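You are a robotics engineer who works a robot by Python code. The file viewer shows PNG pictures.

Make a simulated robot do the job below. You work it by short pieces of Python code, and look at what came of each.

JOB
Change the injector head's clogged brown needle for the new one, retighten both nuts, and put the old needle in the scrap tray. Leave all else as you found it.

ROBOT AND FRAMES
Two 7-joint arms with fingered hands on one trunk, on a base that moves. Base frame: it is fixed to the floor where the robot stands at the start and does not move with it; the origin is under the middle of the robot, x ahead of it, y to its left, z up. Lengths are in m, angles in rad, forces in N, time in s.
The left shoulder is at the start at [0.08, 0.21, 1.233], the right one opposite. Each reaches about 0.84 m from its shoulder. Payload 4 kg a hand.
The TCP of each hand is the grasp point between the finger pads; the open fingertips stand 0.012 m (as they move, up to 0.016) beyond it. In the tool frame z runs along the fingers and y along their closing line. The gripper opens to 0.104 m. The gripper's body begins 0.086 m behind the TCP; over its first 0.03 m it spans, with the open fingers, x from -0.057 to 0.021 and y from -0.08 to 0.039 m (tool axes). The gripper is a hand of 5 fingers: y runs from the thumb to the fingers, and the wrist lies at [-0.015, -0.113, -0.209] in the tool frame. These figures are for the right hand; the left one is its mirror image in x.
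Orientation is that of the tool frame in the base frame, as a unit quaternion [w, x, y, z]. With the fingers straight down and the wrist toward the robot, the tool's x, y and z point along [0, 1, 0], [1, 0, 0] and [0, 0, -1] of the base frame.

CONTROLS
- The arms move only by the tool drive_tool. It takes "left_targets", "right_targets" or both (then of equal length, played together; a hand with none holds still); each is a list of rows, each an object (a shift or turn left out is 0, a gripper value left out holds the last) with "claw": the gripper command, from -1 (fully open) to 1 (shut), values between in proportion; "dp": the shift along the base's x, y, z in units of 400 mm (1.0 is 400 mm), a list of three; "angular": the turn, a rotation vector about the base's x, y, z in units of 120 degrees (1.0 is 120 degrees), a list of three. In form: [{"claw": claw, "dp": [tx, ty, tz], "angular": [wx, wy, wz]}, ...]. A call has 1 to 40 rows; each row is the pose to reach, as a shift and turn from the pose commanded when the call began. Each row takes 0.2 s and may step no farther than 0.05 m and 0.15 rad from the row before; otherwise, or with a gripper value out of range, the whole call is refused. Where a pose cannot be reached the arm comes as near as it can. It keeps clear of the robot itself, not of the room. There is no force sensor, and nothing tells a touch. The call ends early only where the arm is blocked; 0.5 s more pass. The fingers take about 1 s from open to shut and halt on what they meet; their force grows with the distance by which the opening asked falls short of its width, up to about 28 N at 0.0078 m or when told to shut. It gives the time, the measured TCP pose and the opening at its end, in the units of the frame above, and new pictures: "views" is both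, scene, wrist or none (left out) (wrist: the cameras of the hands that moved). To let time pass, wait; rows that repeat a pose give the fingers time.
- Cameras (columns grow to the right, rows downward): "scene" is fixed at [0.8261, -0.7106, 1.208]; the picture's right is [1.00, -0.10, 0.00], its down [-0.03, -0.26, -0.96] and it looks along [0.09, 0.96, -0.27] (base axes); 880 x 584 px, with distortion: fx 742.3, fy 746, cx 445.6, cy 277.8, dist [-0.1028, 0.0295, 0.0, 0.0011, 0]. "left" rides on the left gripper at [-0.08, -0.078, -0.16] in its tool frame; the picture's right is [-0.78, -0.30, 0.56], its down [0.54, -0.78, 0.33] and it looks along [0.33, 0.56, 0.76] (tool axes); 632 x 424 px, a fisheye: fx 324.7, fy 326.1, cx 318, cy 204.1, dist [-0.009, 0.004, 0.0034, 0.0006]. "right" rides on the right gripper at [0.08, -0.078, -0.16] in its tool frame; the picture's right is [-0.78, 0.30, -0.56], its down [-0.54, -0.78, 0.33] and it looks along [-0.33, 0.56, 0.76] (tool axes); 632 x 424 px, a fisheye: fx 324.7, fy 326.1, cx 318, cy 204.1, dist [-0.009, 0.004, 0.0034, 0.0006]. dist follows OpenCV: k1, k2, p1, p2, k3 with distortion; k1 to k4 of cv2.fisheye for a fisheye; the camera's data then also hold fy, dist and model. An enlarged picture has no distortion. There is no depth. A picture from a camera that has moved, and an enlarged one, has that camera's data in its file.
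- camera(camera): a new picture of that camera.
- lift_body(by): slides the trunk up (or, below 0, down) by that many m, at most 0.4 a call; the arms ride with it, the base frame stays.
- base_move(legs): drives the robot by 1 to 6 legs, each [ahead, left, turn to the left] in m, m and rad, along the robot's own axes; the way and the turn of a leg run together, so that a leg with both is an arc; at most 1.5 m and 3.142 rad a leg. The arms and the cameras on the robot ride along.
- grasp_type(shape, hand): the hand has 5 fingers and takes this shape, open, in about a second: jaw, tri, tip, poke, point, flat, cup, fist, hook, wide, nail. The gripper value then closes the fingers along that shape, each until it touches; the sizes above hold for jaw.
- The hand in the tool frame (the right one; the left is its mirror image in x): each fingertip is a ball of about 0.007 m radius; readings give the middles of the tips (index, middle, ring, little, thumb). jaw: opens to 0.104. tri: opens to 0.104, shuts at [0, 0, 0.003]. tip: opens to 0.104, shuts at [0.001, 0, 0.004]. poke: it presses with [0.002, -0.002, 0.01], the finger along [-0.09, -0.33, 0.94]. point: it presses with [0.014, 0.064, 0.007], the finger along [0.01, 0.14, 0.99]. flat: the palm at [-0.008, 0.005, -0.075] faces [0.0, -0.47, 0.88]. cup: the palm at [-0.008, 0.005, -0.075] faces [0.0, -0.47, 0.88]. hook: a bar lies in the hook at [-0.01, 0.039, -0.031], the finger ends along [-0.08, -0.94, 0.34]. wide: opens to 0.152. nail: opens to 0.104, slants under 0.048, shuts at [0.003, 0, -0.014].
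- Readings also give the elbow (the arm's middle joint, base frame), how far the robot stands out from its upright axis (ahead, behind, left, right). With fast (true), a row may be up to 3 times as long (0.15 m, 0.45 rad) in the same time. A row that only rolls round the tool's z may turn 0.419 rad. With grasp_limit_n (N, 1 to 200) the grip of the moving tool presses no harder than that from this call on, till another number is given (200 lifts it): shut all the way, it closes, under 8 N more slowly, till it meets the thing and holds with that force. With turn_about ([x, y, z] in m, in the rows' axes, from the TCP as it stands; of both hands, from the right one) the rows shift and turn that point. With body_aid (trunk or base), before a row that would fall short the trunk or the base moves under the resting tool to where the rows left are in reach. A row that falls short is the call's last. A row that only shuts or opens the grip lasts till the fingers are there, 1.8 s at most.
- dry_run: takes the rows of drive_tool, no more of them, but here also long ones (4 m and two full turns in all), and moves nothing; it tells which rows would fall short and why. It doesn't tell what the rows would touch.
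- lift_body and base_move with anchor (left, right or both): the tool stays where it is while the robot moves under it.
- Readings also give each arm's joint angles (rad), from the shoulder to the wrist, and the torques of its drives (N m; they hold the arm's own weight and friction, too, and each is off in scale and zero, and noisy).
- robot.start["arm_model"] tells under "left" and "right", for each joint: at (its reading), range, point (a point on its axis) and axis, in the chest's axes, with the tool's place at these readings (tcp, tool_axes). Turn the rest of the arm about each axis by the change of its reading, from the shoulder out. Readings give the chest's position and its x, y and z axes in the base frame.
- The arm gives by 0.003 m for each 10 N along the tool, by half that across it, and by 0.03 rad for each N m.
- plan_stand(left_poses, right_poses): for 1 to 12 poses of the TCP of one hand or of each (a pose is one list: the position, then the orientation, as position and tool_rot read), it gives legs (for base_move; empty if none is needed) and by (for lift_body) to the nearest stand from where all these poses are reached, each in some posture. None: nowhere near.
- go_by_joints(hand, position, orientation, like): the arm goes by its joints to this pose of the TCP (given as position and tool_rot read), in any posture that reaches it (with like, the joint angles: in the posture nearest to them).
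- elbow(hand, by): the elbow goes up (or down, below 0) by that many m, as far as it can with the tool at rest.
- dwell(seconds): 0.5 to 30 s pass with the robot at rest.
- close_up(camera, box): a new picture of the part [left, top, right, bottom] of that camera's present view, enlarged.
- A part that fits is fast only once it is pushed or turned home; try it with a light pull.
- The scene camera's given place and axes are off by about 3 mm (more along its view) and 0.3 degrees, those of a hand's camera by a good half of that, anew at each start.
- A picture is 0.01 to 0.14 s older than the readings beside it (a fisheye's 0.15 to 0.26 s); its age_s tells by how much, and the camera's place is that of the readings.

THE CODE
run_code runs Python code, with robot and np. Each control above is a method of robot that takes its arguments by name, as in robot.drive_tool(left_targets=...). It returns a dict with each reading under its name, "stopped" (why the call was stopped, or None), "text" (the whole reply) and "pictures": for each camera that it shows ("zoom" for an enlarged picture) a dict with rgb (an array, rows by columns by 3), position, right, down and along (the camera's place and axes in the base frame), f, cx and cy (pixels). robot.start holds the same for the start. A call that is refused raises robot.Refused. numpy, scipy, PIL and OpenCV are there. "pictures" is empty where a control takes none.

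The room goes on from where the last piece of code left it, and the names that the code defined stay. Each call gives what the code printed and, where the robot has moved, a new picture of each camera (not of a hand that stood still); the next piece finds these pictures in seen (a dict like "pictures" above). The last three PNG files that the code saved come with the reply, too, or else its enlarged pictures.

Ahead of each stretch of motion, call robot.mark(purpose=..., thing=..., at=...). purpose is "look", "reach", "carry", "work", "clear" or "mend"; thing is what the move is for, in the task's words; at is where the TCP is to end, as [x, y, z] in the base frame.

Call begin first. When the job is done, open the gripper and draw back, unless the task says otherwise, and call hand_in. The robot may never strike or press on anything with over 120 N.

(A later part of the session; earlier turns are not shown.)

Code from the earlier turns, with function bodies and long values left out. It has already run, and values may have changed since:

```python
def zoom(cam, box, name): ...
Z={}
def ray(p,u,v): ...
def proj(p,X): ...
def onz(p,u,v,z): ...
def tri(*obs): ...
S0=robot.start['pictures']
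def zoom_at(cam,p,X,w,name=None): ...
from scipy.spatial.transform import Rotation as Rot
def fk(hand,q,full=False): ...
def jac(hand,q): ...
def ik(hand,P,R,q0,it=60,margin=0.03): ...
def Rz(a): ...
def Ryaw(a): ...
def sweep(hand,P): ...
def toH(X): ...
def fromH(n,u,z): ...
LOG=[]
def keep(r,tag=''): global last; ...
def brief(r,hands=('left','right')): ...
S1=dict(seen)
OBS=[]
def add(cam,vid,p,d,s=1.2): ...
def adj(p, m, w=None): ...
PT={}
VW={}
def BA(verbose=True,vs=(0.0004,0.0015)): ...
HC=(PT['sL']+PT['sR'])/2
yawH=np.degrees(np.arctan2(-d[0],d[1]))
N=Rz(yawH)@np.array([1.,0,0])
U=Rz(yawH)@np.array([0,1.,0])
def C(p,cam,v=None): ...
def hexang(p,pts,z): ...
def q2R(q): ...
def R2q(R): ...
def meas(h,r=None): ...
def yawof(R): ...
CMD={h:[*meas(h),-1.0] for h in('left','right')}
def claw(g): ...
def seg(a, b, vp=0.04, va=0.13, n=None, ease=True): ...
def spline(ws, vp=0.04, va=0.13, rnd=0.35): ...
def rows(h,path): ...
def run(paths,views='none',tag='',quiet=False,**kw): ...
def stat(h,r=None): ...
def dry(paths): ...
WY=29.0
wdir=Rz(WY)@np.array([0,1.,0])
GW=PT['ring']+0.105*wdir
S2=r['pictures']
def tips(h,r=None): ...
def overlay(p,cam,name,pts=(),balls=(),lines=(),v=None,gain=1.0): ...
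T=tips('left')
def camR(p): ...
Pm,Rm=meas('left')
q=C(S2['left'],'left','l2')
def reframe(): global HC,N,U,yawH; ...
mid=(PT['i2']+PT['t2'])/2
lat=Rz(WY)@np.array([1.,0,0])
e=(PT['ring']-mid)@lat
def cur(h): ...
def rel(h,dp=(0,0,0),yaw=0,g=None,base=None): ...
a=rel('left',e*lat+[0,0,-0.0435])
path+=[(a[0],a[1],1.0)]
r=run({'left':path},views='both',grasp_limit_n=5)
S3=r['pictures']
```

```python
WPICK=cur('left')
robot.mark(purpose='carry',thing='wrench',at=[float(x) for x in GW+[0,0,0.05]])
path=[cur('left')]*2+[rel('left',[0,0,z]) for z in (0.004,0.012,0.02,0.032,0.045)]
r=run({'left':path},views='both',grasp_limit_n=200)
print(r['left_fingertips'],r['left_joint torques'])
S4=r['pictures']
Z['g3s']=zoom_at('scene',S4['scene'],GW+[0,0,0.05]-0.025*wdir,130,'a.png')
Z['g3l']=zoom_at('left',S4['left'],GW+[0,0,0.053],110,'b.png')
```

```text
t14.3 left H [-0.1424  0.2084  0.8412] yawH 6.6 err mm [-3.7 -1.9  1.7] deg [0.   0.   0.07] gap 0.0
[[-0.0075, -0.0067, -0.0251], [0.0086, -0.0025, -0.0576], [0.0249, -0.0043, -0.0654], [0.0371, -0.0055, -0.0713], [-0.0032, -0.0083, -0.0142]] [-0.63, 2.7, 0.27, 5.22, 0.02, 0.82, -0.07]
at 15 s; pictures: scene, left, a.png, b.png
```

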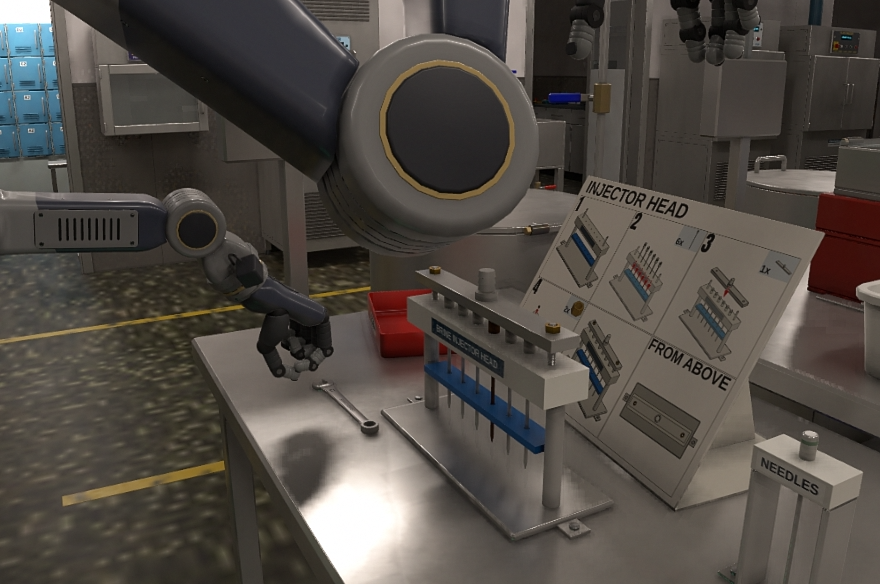

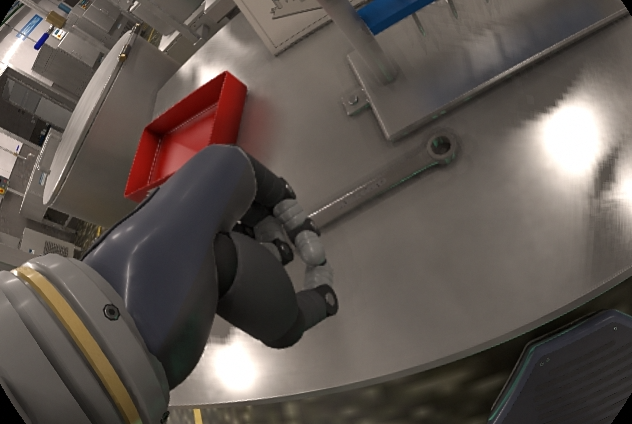

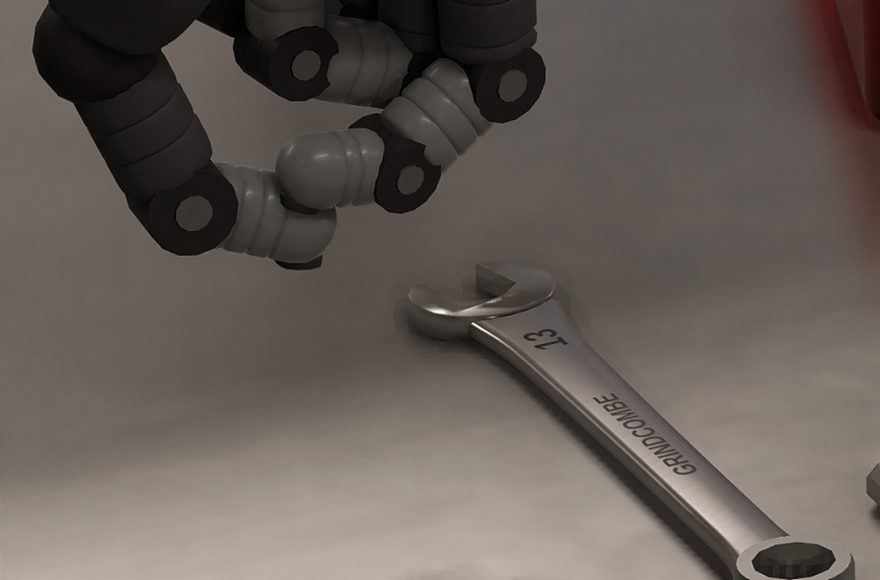

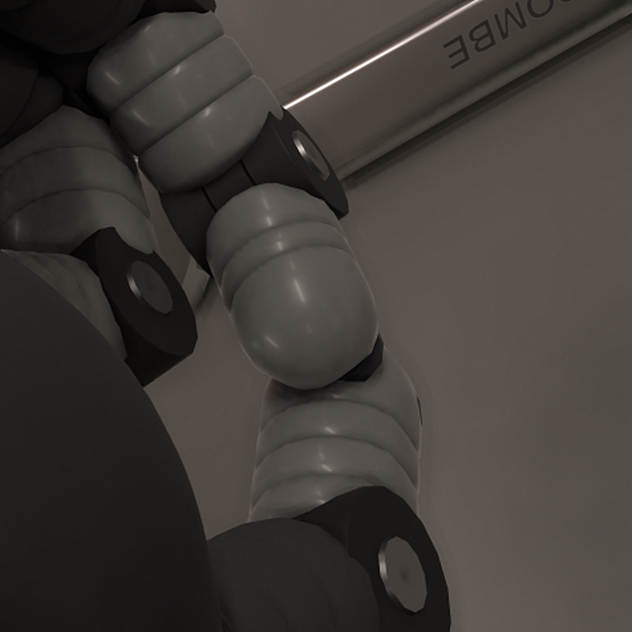

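```python
Z['w4s']=zoom('scene',[295,365,405,445],'a.png')
Z['w4l']=zoom('left',[410,115,470,175],'b.png')
Z['w4l2']=zoom('left',[290,110,470,260],'c.png')
```

```text
at 18 s; pictures: a.png, b.png, c.png
```

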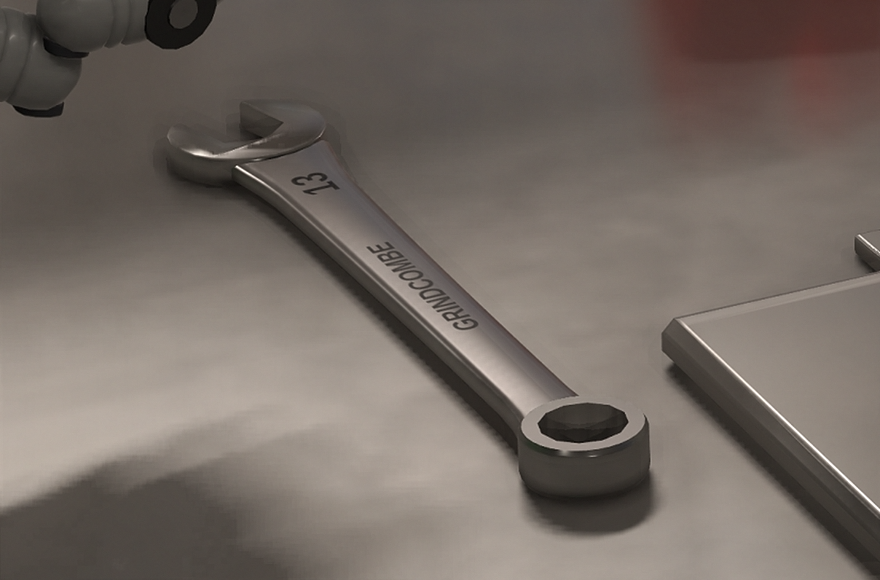

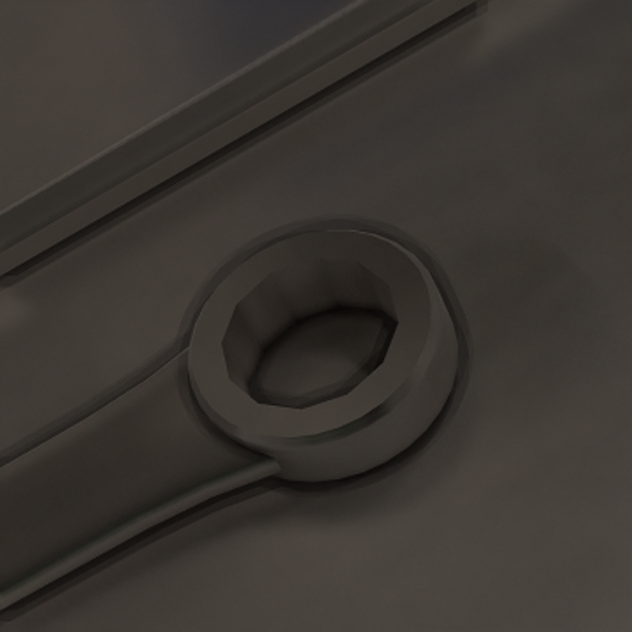

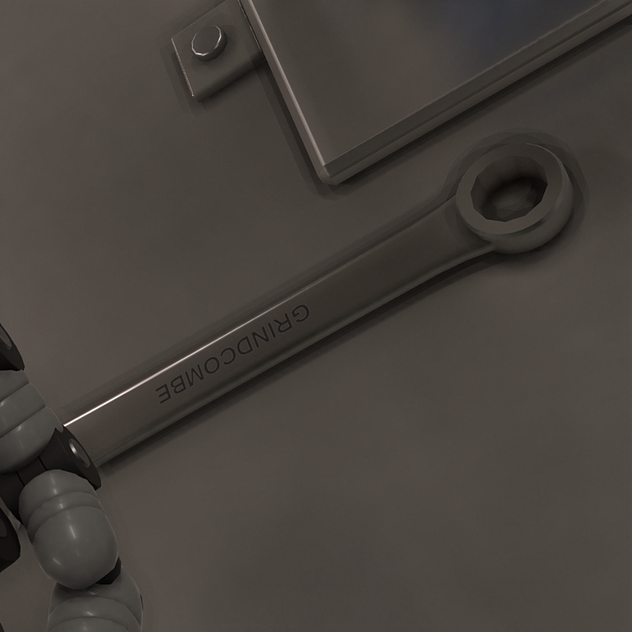

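```python
add('left','l4',Z['w4l'],dict(ring4=(310,333)),2)
add('left','l4',Z['w4l2'],dict(boltL=(208,40)),1.2)
add('scene','s',Z['w4s'],dict(ring4=(583,422)),1.5)
BA(False,vs=(0.001,0.0015)); reframe()
WHOME=(PT['ring'].copy(),WY)
print(PT['ring4'],toH(PT['ring4']),PT['ring'],VW['l4']*1000)
pl=C(Z['w4l2'],'left','l4'); ps=C(Z['w4s'],'scene')
zt=PT['ring4'][2]-0.009
a=onz(pl,150,376,zt+0.004); b=onz(pl,172,421,zt+0.004); m=(a+b)/2; print(a,b,np.linalg.norm(a-b))
d=m-PT['ring4']; print('yaw',np.degrees(np.arctan2(-d[0],d[1])),np.linalg.norm(d[:2]))
n4=onz(ps,283,122,PT['notch'][2]); d=n4-PT['ring4']; d0=PT['notch']-PT['ring']
print('yaw by notch',np.degrees(np.arctan2(-d[0],d[1]))-np.degrees(np.arctan2(-d0[0],d0[1]))+29,np.linalg.norm(d),np.linalg.norm(d0))
```

```text
[0.8192 0.0895 0.8084] [-0.0879  0.1164  0.8084] [0.7873 0.0624 0.8083] [-0.233  -0.4048 -0.2508  0.3719 -0.1604 -0.0427]
[0.7891 0.1741 0.8034] [0.7771 0.1667 0.8034] 0.014147736074856915
yaw 24.06690989591118 0.08863898935154856
yaw by notch 23.580196828847384 0.14828810777071474 0.14848116290306348
at 18 s; pictures: none, as the robot has not moved
```

```python
WY4=23.8; wd4=Rz(WY4)@np.array([0,1.,0]); ZT=0.7993
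G4=PT['ring4']+0.102*wd4; G4[2]=ZT
robot.mark(purpose='mend',thing='wrench',at=[float(x) for x in G4+[0,0,0.011]])
r=keep(robot.grasp_type(shape='tri',hand='left')); CMD['left'][2]=-1.0
print(r['left_fingertips'])
OFF={'left':np.array([-0.0022,-0.0013,0.0012]),'right':np.zeros(3)}  # true - commanded
a=(G4+[0,0,0.028]-OFF['left'],Ryaw(WY4),claw(0.026))
path=seg(cur('left'),a,n=5)+[a]
r=run({'left':path},views='both')
print(r['left_fingertips'])
S5=r['pictures']; T=tips('left'); print(T)
Z['g5s']=zoom_at('scene',S5['scene'],G4+[0,0,0.015],110)
Z['g5l']=zoom_at('left',S5['left'],G4+[0,0,0.015],120)
wl=[[PT['ring4']*[1,1,0]+[0,0,ZT+0.006]+s*wd4 for s in (0,0.16)]]
overlay(Z['g5s'],'scene','a.png',balls=[(T[0],0.007),(T[1],0.007),(T[4],0.007)],lines=wl,gain=1.4)
overlay(Z['g5l'],'left','b.png',balls=[(T[0],0.007),(T[1],0.007),(T[4],0.007)],lines=wl,gain=1.8)
```

```text
[[-0.0086, 0.0558, 0.0038], [0.0093, 0.0514, 0.0041], [0.0251, -0.0067, -0.0559], [0.0368, -0.0077, -0.0623], [0.0003, -0.0569, 0.0026]]
t21.0 left H [-0.0906  0.2192  0.8269] yawH 1.2 err mm [-2.9 -0.7  0.8] deg [ 0.16  0.03 -0.13] gap 0.0277
[[-0.0078, 0.0205, 0.0038], [0.0085, 0.0203, 0.0047], [0.0251, -0.0067, -0.0559], [0.0368, -0.0077, -0.0623], [0.0002, -0.0228, 0.0035]]
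[[0.7993 0.1845 0.8231]
 [0.7926 0.1993 0.8222]
 [0.7612 0.2035 0.8829]
 [0.7556 0.2138 0.8893]
 [0.7564 0.1744 0.8234]]
at 21 s; pictures: scene, left, a.png, b.png
```

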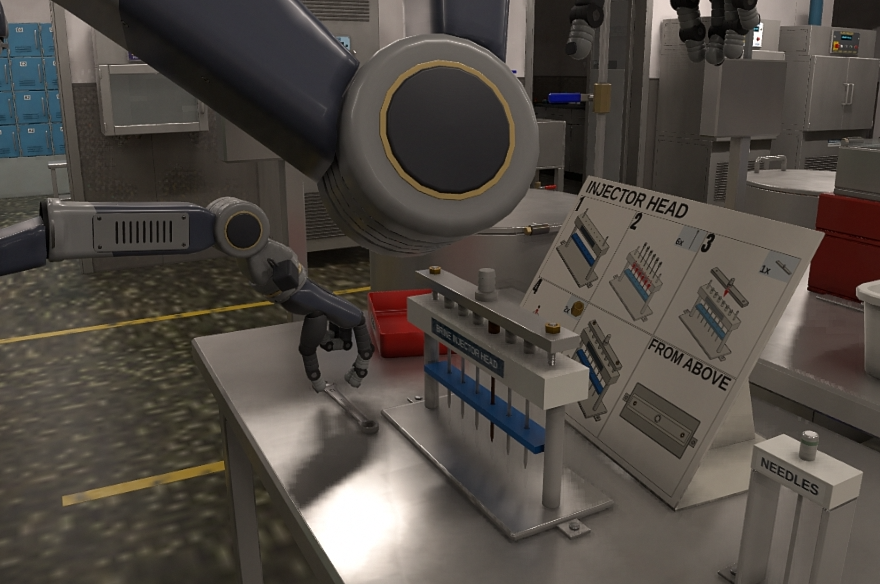

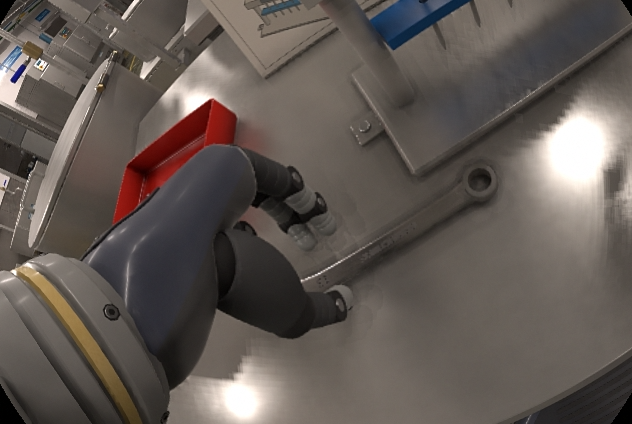

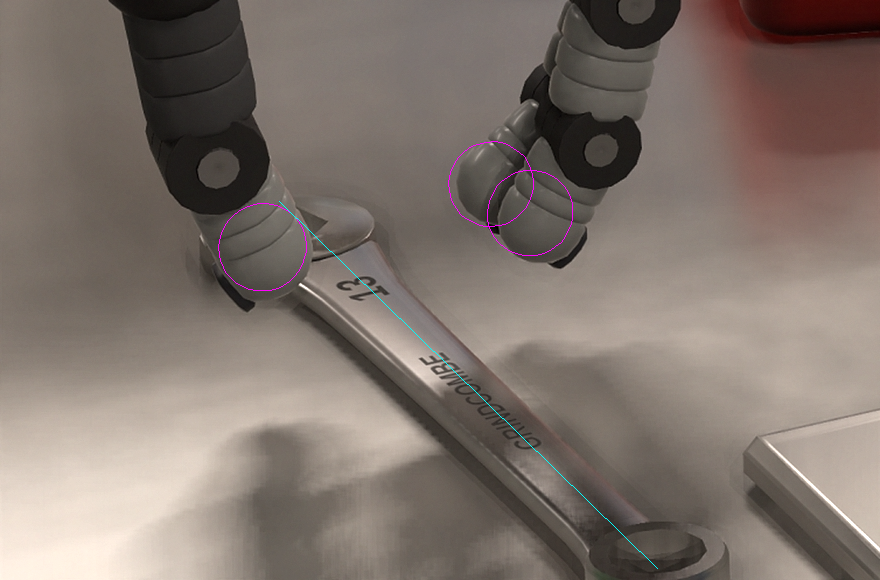

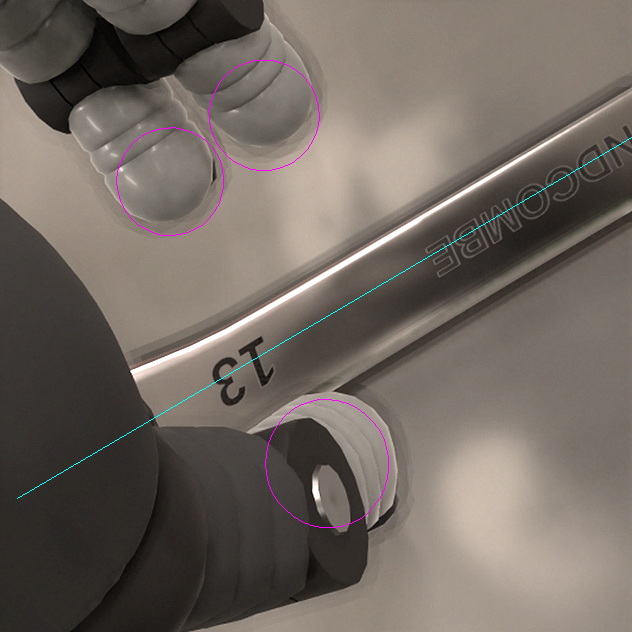

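```python
a=rel('left',[0.0003,0.0001,-0.0165])
path=seg(cur('left'),a,n=3)+[a,(a[0],a[1],1.0)]
r=run({'left':path},views='both',grasp_limit_n=10)
print(r['left_fingertips'],r['left_joint torques'])
S6=r['pictures']; T=tips('left'); print(T)
Z['g6s']=zoom_at('scene',S6['scene'],G4+[0,0,0.008],75)
Z['g6l']=zoom_at('left',S6['left'],G4+[0,0,0.005],90)
overlay(Z['g6s'],'scene','a.png',gain=1.4)
overlay(Z['g6l'],'left','b.png',gain=1.8)
```

```text
t22.6 left H [-0.0901  0.2186  0.8129] yawH 1.2 err mm [-2.5 -1.2  3.3] deg [ 0.06  0.1  -0.13] gap 0.0065
[[-0.0092, 0.0094, 0.0044], [0.0092, 0.0115, 0.0033], [0.0258, -0.0068, -0.0548], [0.0365, -0.008, -0.0619], [0.0001, -0.0156, 0.0037]] [-0.57, 3.9, 0.35, 4.19, -0.06, 0.7, -0.08]
[[0.7904 0.1784 0.8085]
 [0.7849 0.196  0.8096]
 [0.7616 0.2038 0.8678]
 [0.7562 0.2132 0.8749]
 [0.7638 0.1768 0.8092]]
at 23 s; pictures: scene, left, a.png, b.png
```

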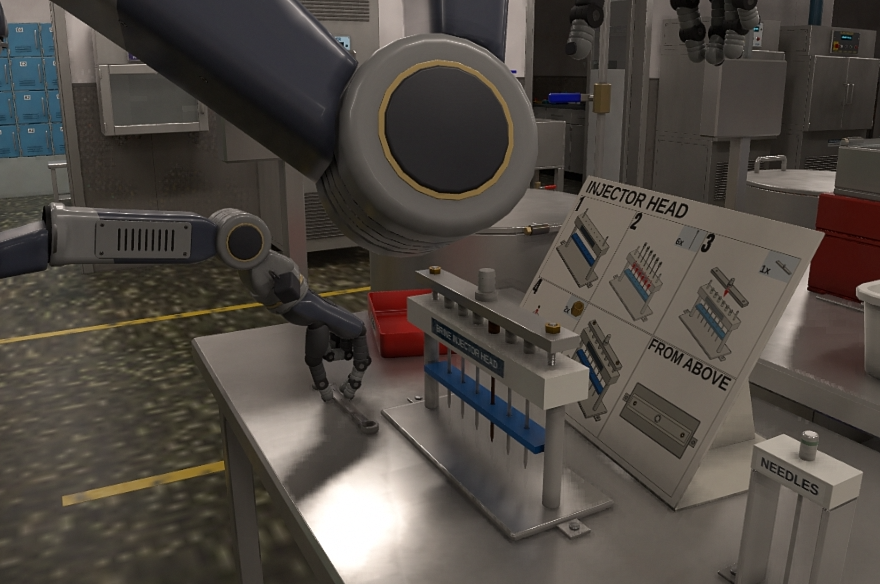

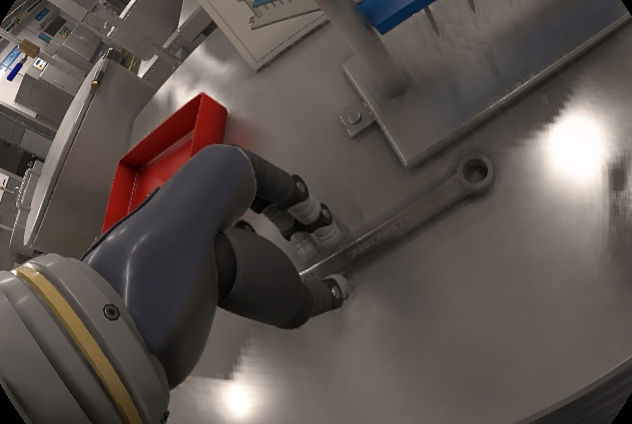

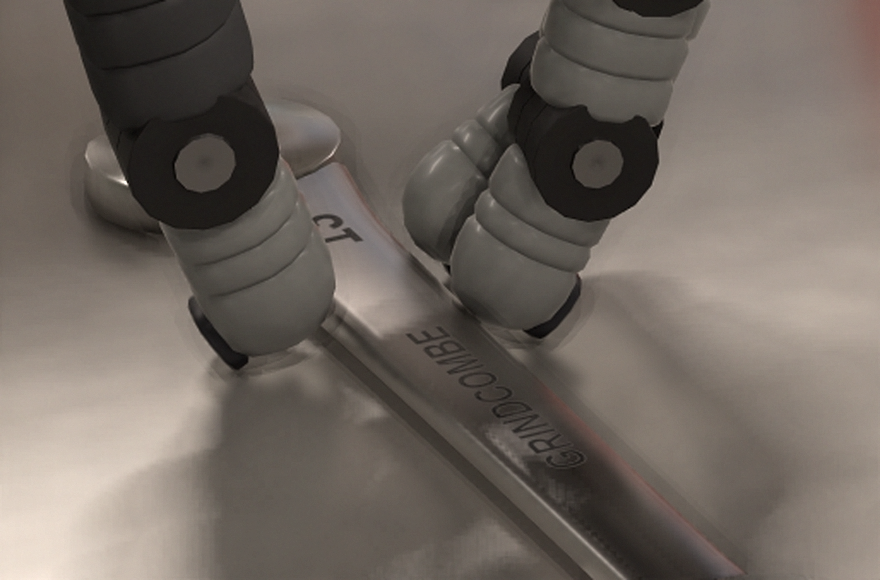

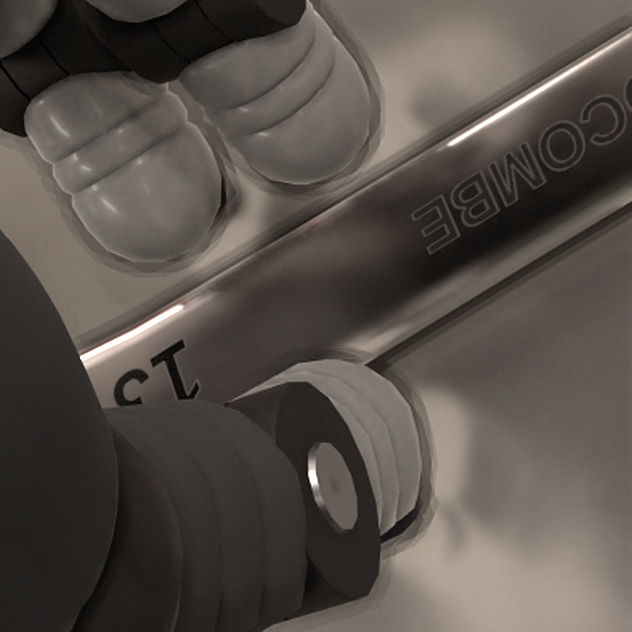

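```python
WPICK=cur('left')
path=[rel('left',[0,0,z]) for z in (0.002,0.005,0.009,0.014)]
r=run({'left':path},views='both')
print(r['left_fingertips'],r['left_joint torques'])
S7=r['pictures']; T=tips('left'); print(T)
Z['g7s']=zoom_at('scene',S7['scene'],G4+[0,0,0.016]-0.035*wd4,110)
Z['g7l']=zoom_at('left',S7['left'],G4+[0,0,0.017],90)
overlay(Z['g7s'],'scene','a.png',gain=1.4)
overlay(Z['g7l'],'left','b.png',gain=1.8)
```

```text
t23.9 left H [-0.0891  0.2186  0.8251] yawH 1.2 err mm [-1.6 -0.8  1.5] deg [ 0.16  0.03 -0.13] gap 0.0
[[-0.0092, 0.0043, 0.0038], [0.0087, 0.0054, 0.0045], [0.0258, -0.0068, -0.0548], [0.0365, -0.008, -0.0618], [0.0002, -0.0062, 0.005]] [-0.53, 4.63, 0.35, 5.18, 0.1, 0.86, -0.06]
[[0.7866 0.1767 0.8213]
 [0.7805 0.1935 0.8206]
 [0.7624 0.2041 0.88  ]
 [0.7571 0.2134 0.887 ]
 [0.7732 0.1811 0.8201]]
at 24 s; pictures: scene, left, a.png, b.png
```

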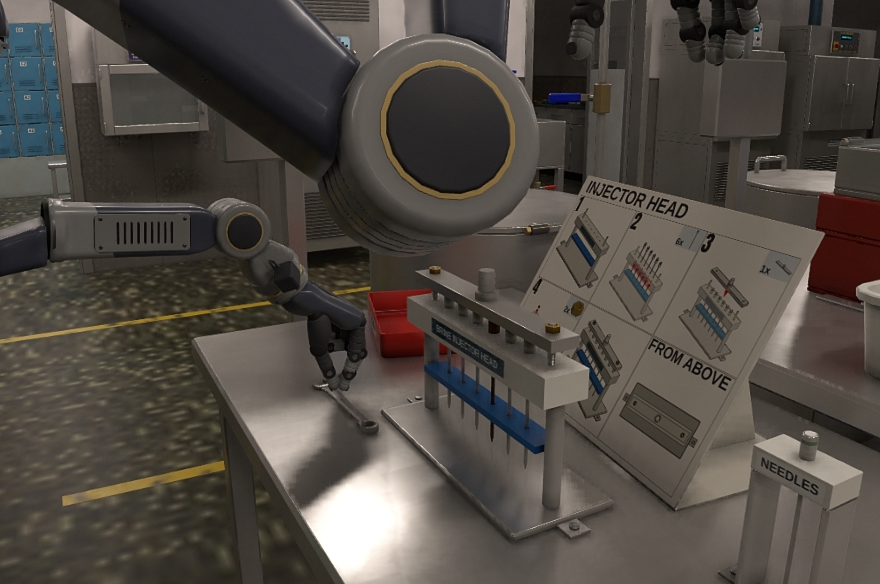

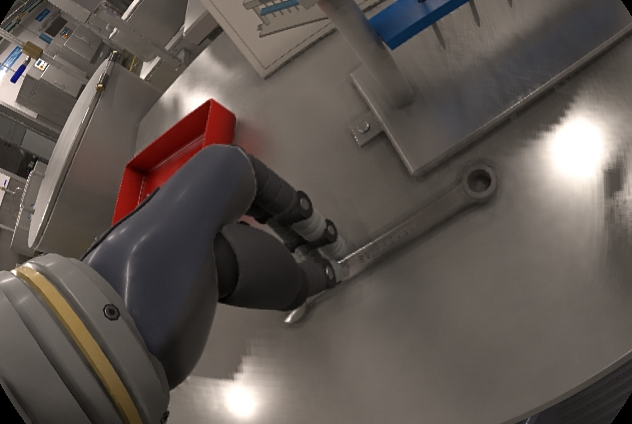

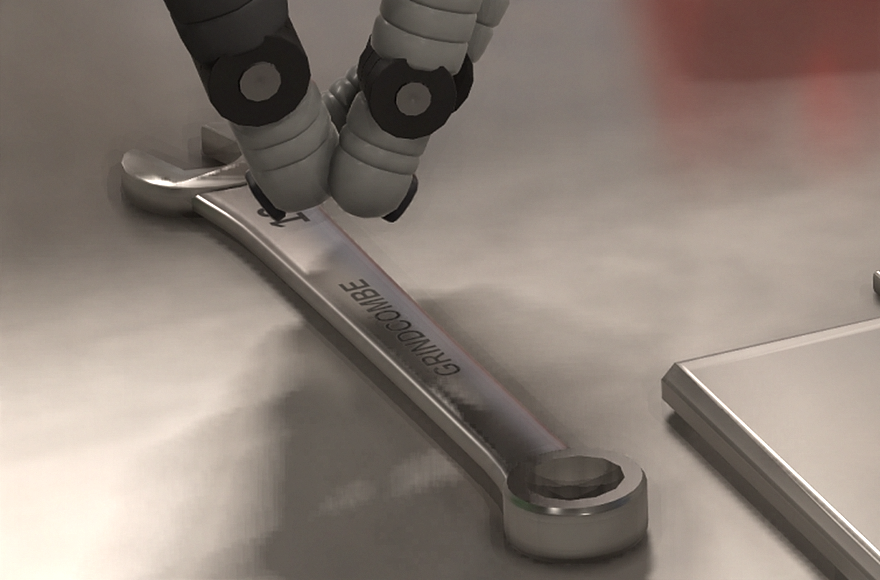

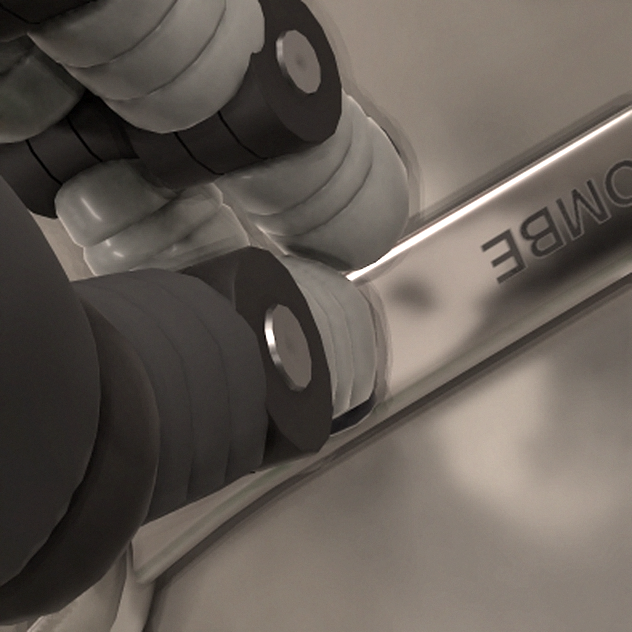

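```python
Z['tr1']=zoom('left',[105,90,250,235],'a.png')
Z['tr2']=zoom('scene',[355,275,465,365],'b.png')
Z['w7']=zoom('left',[450,150,510,210],'c.png')
```

```text
at 24 s; pictures: a.png, b.png, c.png
```

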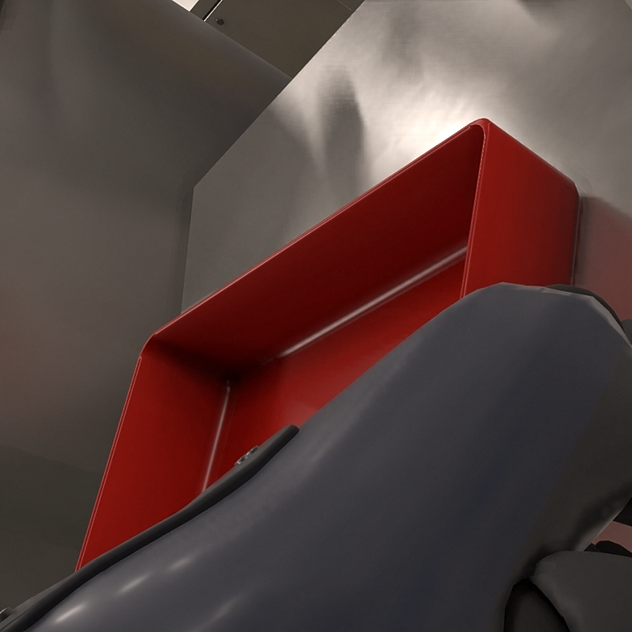

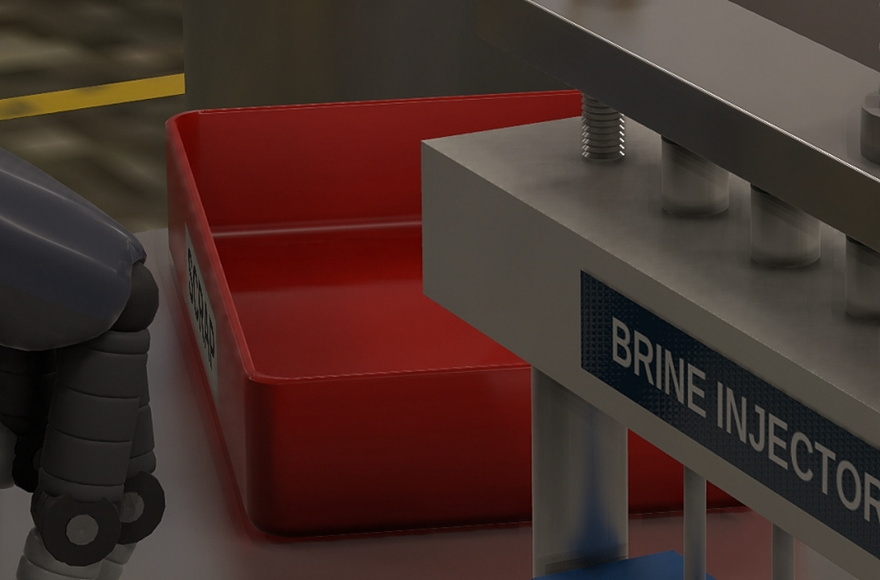

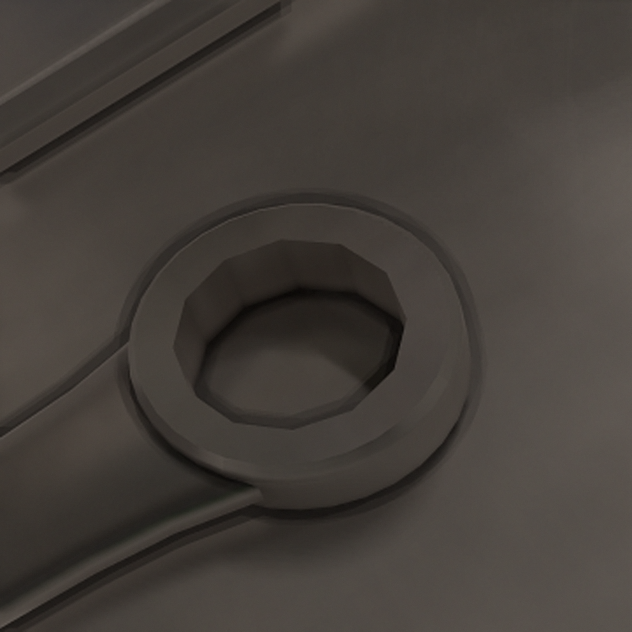

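```python
ps=C(Z['tr2'],'scene'); pl=C(Z['tr1'],'left'); pr=C(Z['r3'],'right','r0'); pl0=C(Z['l2'],'left','l0')
print('c0',tri((ps,252,378),(pr,318,387),(pl0,464,356)))
print('c3',tri((ps,172,117),(pr,38,202)))
print('c1',tri((pl,484,121),(pr,387,358),(pl0,402,223)))
print('c2',tri((pl,147,340),(pr,171,200)))
for z in (0.838,0.840,0.842):
    print(z,'short rim',onz(ps,300,379,z),onz(ps,520,366,z),onz(pl,478,200,z),onz(pl,464,290,z),onz(pl0,420,262,z),onz(pl0,460,340,z))
    print('   long rim',onz(ps,243,355,z),onz(ps,178,150,z),onz(pl0,420,410,z))
print('ring',onz(C(Z['w7'],'left'),290,333,PT['ring4'][2]),onz(C(Z['g7s'],'scene'),576,478,PT['ring4'][2]),PT['ring4'])
```

```text
c0 (array([0.8395, 0.3147, 0.84  ]), [0.0017, 0.0037, 0.0025])
c3 (array([0.8209, 0.5261, 0.8405]), [0.0011, 0.0011])
c1 (array([0.9587, 0.3239, 0.8408]), [0.0002, 0.0018, 0.0017])
c2 (array([0.9457, 0.5433, 0.8373]), [0.0008, 0.0008])
0.838 short rim [0.8487 0.3185 0.838 ] [0.899  0.3218 0.838 ] [0.9305 0.323  0.838 ] [0.8983 0.3205 0.838 ] [0.9219 0.3222 0.838 ] [0.8514 0.3165 0.838 ]
   long rim [0.8361 0.3363 0.838 ] [0.8218 0.5005 0.838 ] [0.8289 0.3516 0.838 ]
0.84 short rim [0.8486 0.3129 0.84  ] [0.8986 0.3162 0.84  ] [0.9279 0.3197 0.84  ] [0.8961 0.3172 0.84  ] [0.9193 0.3213 0.84  ] [0.8491 0.3156 0.84  ]
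   long rim [0.836  0.3306 0.84  ] [0.8218 0.4939 0.84  ] [0.8267 0.3506 0.84  ]
0.842 short rim [0.8485 0.3073 0.842 ] [0.8982 0.3106 0.842 ] [0.9253 0.3164 0.842 ] [0.894  0.3139 0.842 ] [0.9166 0.3204 0.842 ] [0.8469 0.3147 0.842 ]
   long rim [0.836  0.3249 0.842 ] [0.8219 0.4873 0.842 ] [0.8246 0.3495 0.842 ]
ring [0.8182 0.0891 0.8084] [0.8193 0.089  0.8084] [0.8192 0.0895 0.8084]
at 24 s; pictures: none, as the robot has not moved
```

```python
TC0=np.array([0.8375,0.3140,0.8393]); TEX=Rz(4.7)@np.array([1.,0,0]); TEY=Rz(4.7)@np.array([0,1.,0])
ring=np.array([0.8190,0.0892,ZT])
Gn=ring+0.078*wd4
robot.mark(purpose='mend',thing='wrench',at=[float(x) for x in Gn-[0,0,0.005]])
r=keep(robot.grasp_type(shape='nail',hand='left')); CMD['left'][2]=-1.0
def Rtool(R,ax,deg): return R@Rot.from_euler(ax,deg,degrees=True).as_matrix()
Rn=Rtool(Ryaw(WY4),'x',-1.5)
print('thumb tip dz',(Rn@np.array([0,-0.015,0]))[2])
P=Gn+Rn@np.array([0.0025,0.0008,0])-OFF['left']; P[2]=0.7928
hov=(P+[0,0,0.014],Rn,claw(0.024)); dn=(P,Rn,claw(0.024))
a=(P+[0,0,0.028],Rn,claw(0.026))
path=seg(cur('left'),a,n=4)+[hov,(P+[0,0,0.004],Rn,claw(0.024)),dn,dn,(P,Rn,1.0)]
r=run({'left':path},views='both',grasp_limit_n=5)
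print(r['left_fingertips'],r['left_joint torques']); print(tips('left')[[0,4]])
S8=r['pictures']
Z['g8s']=zoom_at('scene',S8['scene'],Gn+[0,0,0.008],75)
Z['g8l']=zoom_at('left',S8['left'],Gn+[0,0,0.005],90)
overlay(Z['g8s'],'scene','a.png',gain=1.5)
overlay(Z['g8l'],'left','b.png',gain=1.8)
```

```text
thumb tip dz -0.0003926542246180973
t27.8 left H [-0.0893  0.196   0.7954] yawH 1.3 err mm [-1.9 -2.1  2.6] deg [-0.24  0.04  0.02] gap 0.0079
[[-0.0038, 0.0097, -0.0129], [0.0089, -0.0039, -0.0471], [0.0258, -0.0068, -0.0548], [0.0363, -0.0079, -0.0612], [-0.0019, -0.0153, -0.0149]] [-0.73, 3.49, 0.39, 4.8, -0.01, 0.41, -0.08]
[[0.7976 0.1628 0.8085]
 [0.7739 0.1544 0.8099]]
at 28 s; pictures: scene, left, a.png, b.png
```

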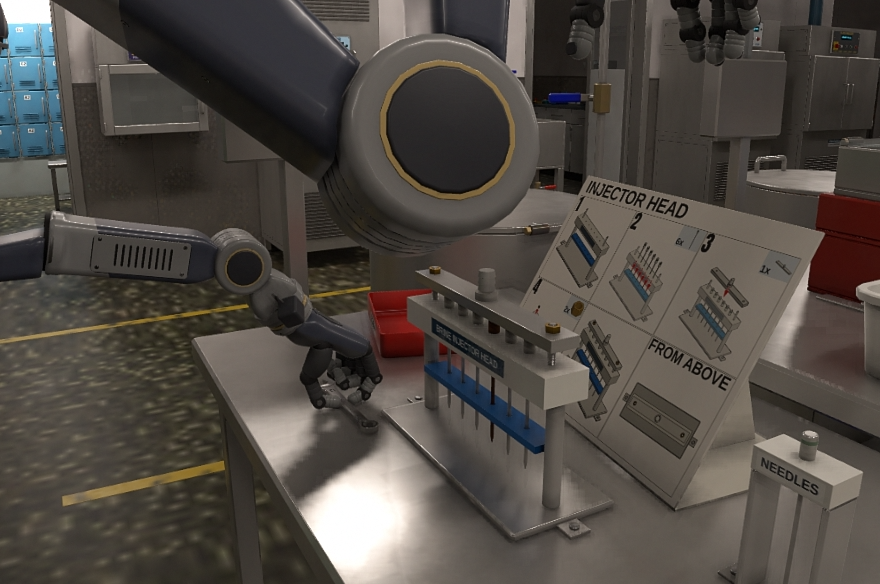

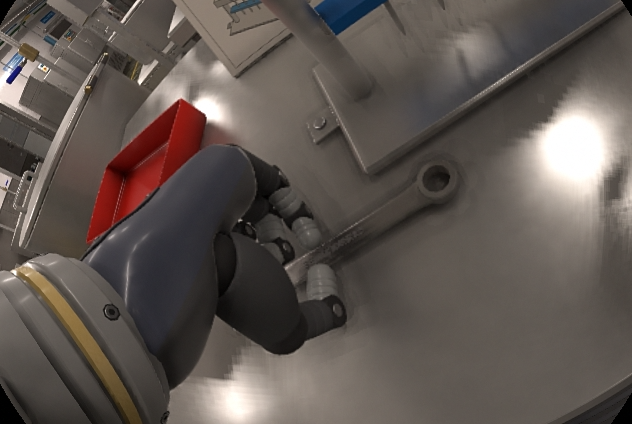

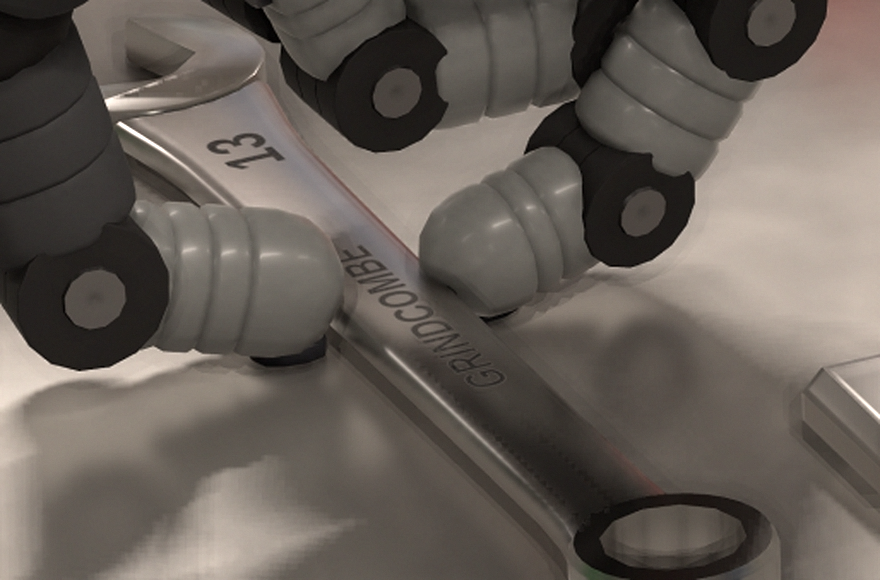

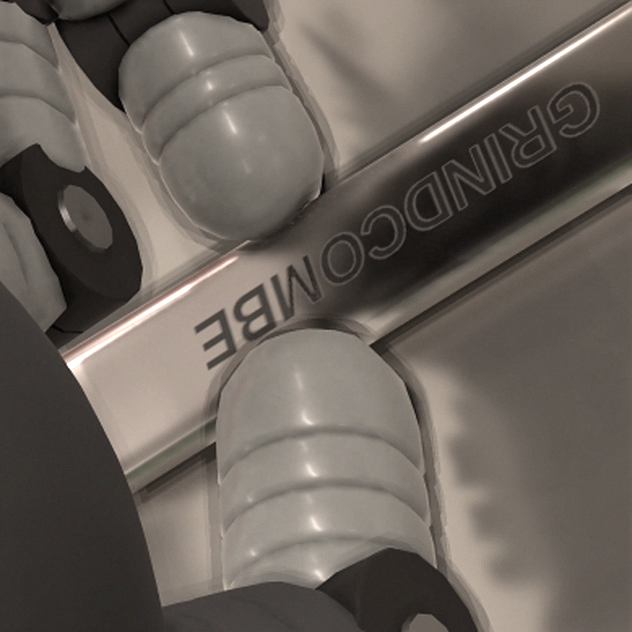

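```python
path=[rel('left',[0,0,z]) for z in (0.008,0.016)]
r=run({'left':path},views='both')
print(r['left_fingertips'],r['left_joint torques']); print(tips('left')[[0,4]])
S9=r['pictures']
Z['g9s']=zoom_at('scene',S9['scene'],Gn+[0,0,0.018],120)
Z['g9l']=zoom_at('left',S9['left'],Gn+[0,0,0.02],90)
overlay(Z['g9s'],'scene','a.png',gain=1.5)
overlay(Z['g9l'],'left','b.png',gain=1.8)
```

```text
t28.7 left H [-0.0894  0.1977  0.8104] yawH 1.3 err mm [-2.6 -0.5  1.6] deg [-0.15 -0.02  0.03] gap 0.0074
[[-0.0045, 0.0092, -0.0139], [0.0095, -0.0052, -0.054], [0.0252, -0.0071, -0.0619], [0.0359, -0.0077, -0.0677], [-0.0028, -0.0136, -0.0157]] [-0.67, 4.63, 0.24, 5.33, 0.04, 0.91, -0.06]
[[0.7967 0.1635 0.8245]
 [0.7751 0.1558 0.8258]]
at 29 s; pictures: scene, left, a.png, b.png
```

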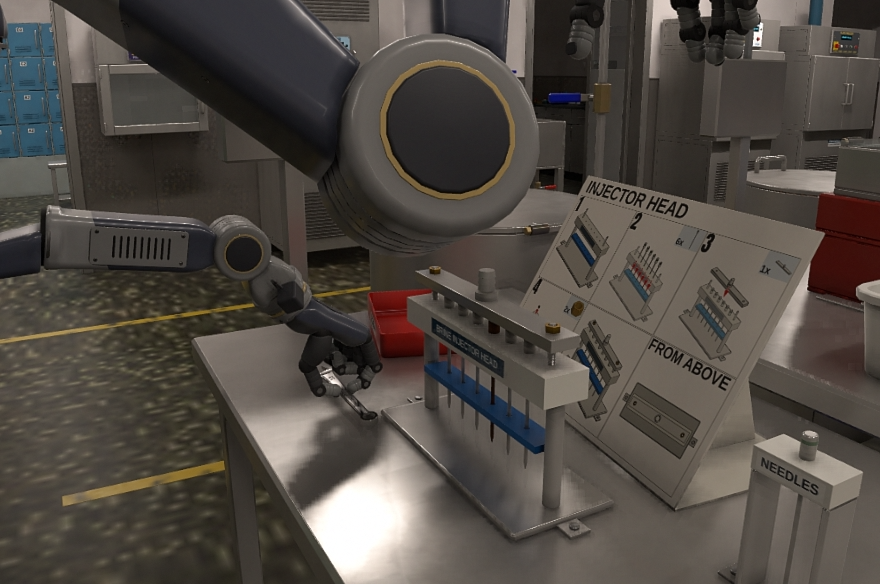

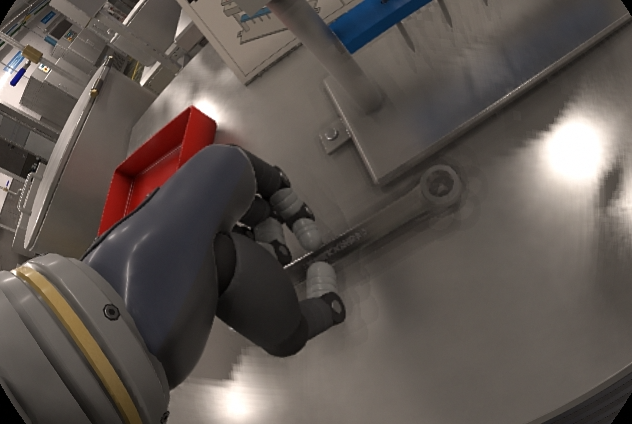

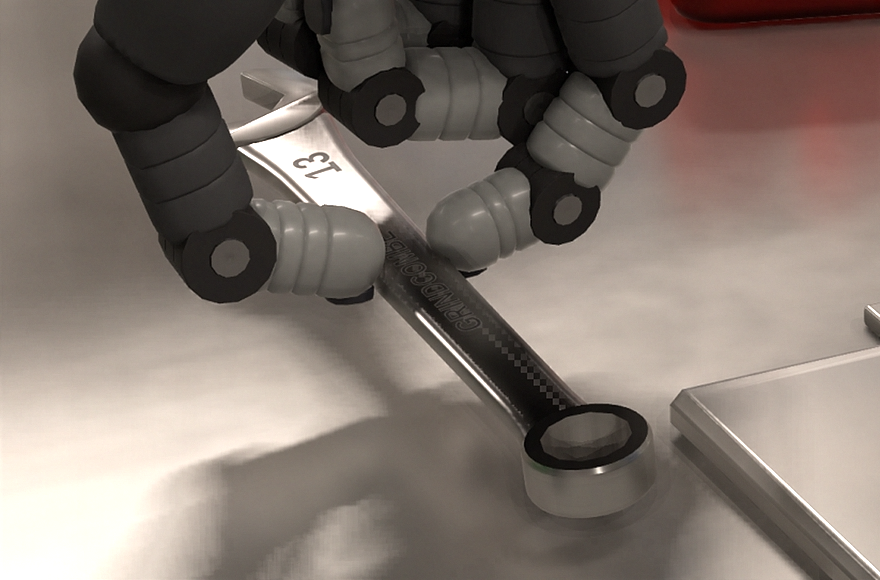

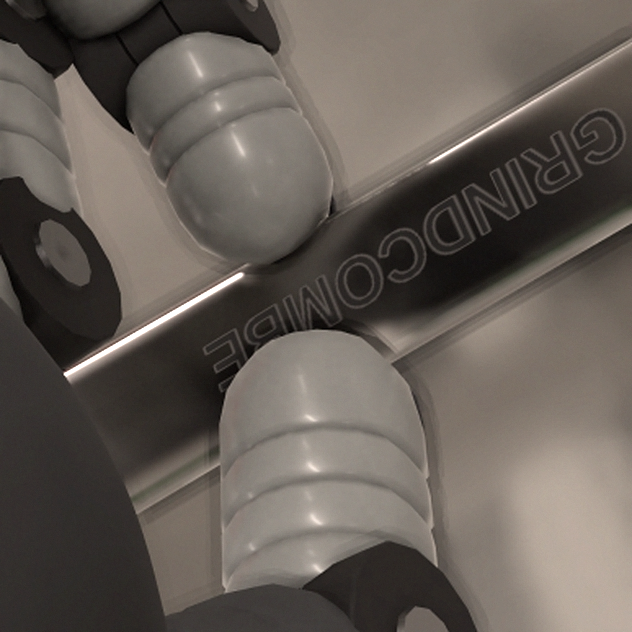

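```python
Z['g9l2']=zoom('left',[410,155,470,215],'a.png')
Z['g9s2']=zoom('scene',[300,350,390,425],'b.png')
Z['g9l3']=zoom('left',[260,150,470,330],'c.png')
```

```text
at 29 s; pictures: a.png, b.png, c.png
```

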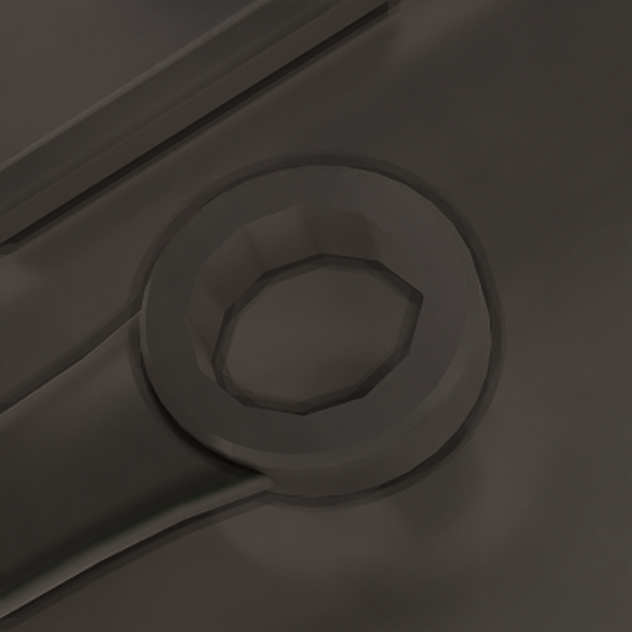

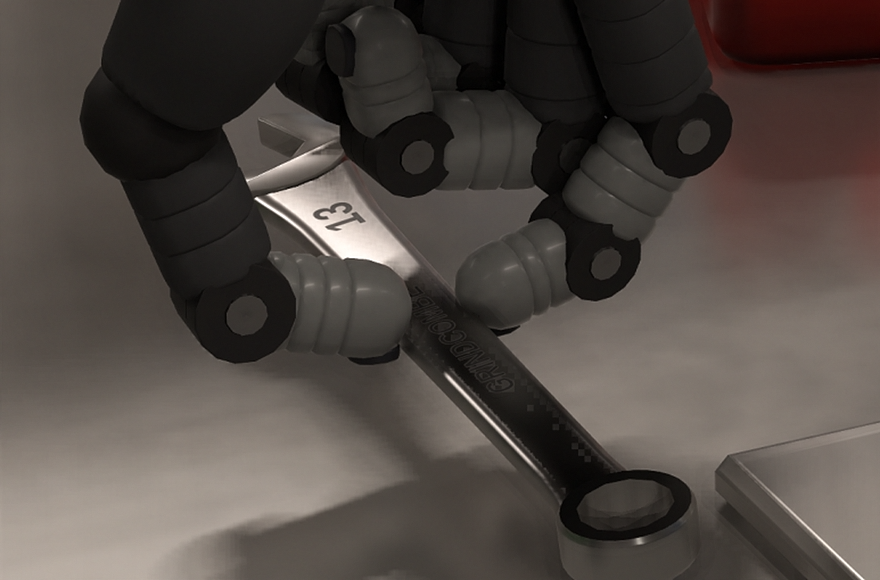

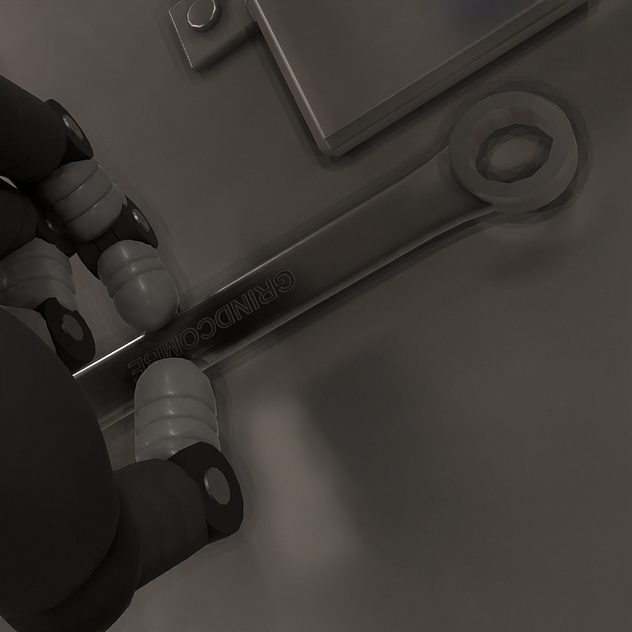

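```python
add('left','l9',Z['g9l2'],dict(ring9=(305,311)),2)
add('left','l9',Z['g9l3'],dict(boltL=(201,11),td9=(217,486)),1.2)
add('scene','s',Z['g9s2'],dict(ring9=(625,506),td9=(245,314)),1.5)
BA(False,vs=(0.001,0.0015)); reframe()
r9=PT['ring9']; print('ring top',r9)
o,d=ray(C(Z['g9s2'],'scene'),306,141)
t=[t for t in np.arange(0.8,1.2,0.0002) if abs(np.linalg.norm(o+t*d-r9)-0.1485)<0.0002]
n9=o+t[-1]*d; print('notch',n9, 'pitch deg',np.degrees((n9[2]-r9[2]+0.0018)/0.1485), 'yaw',np.degrees(np.arctan2(-(n9-r9)[0],(n9-r9)[1]))+29-np.degrees(np.arctan2(-d0[0],d0[1])))
```

```text
ring top [0.8184 0.0887 0.8191]
notch [0.7635 0.2266 0.8252] pitch deg 3.052550033227489 yaw 23.144319437366224
at 29 s; pictures: none, as the robot has not moved
```

```python
def moved(h,pivot,new,Rd,g=None,base=None):
    # rigid motion of the hand that takes the (true) point pivot to new, turning by Rd
    P,R,c=base or CMD[h]; Pt=P+OFF[h]
    return (np.array(new)+Rd@(Pt-pivot)-OFF[h],Rd@R,c if g is None else g)
def hd(psi): return Rz(psi)@np.array([0,1.,0])
gp=r9+0.078*hd(23.2); gp[2]=0.8187
PSI_T=56.8
A_=TC0+0.09*TEX
gt=A_+0.051*hd(PSI_T)+[0,0,0.0022+0.011]
Rd=Rz(PSI_T-23.2)@Rot.from_rotvec(np.radians(-3.0)*(Rz(23.2)@np.array([1.,0,0]))).as_matrix()
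print('dir after',Rd@(hd(23.2)+[0,0,0.053]))
end=moved('left',gp,gt,Rd)
w1=rel('left',[-0.003,0.01,0.04])
w2=(w1[0]*0.5+end[0]*0.5+0.025*U+[0,0,0.012],Rz(14)@w1[1],1.0)
w3=(end[0]+[0,0,0.012],end[1],1.0)
path=spline([cur('left'),w1,w2,w3,end],vp=0.022,va=0.07,rnd=0.6)
print(len(path)); r=robot.dry_run(left_targets=rows('left',path)); print(r['text'])
```

```text
dir after [-0.8379  0.5483  0.0006]
16
every row is in reach
left fingertips at the last pose, as now bent (base frame): [[0.89, 0.357, 0.858], [0.869, 0.353, 0.897], [0.854, 0.359, 0.904], [0.844, 0.365, 0.909], [0.876, 0.338, 0.858]]
at 29 s; pictures: scene
```

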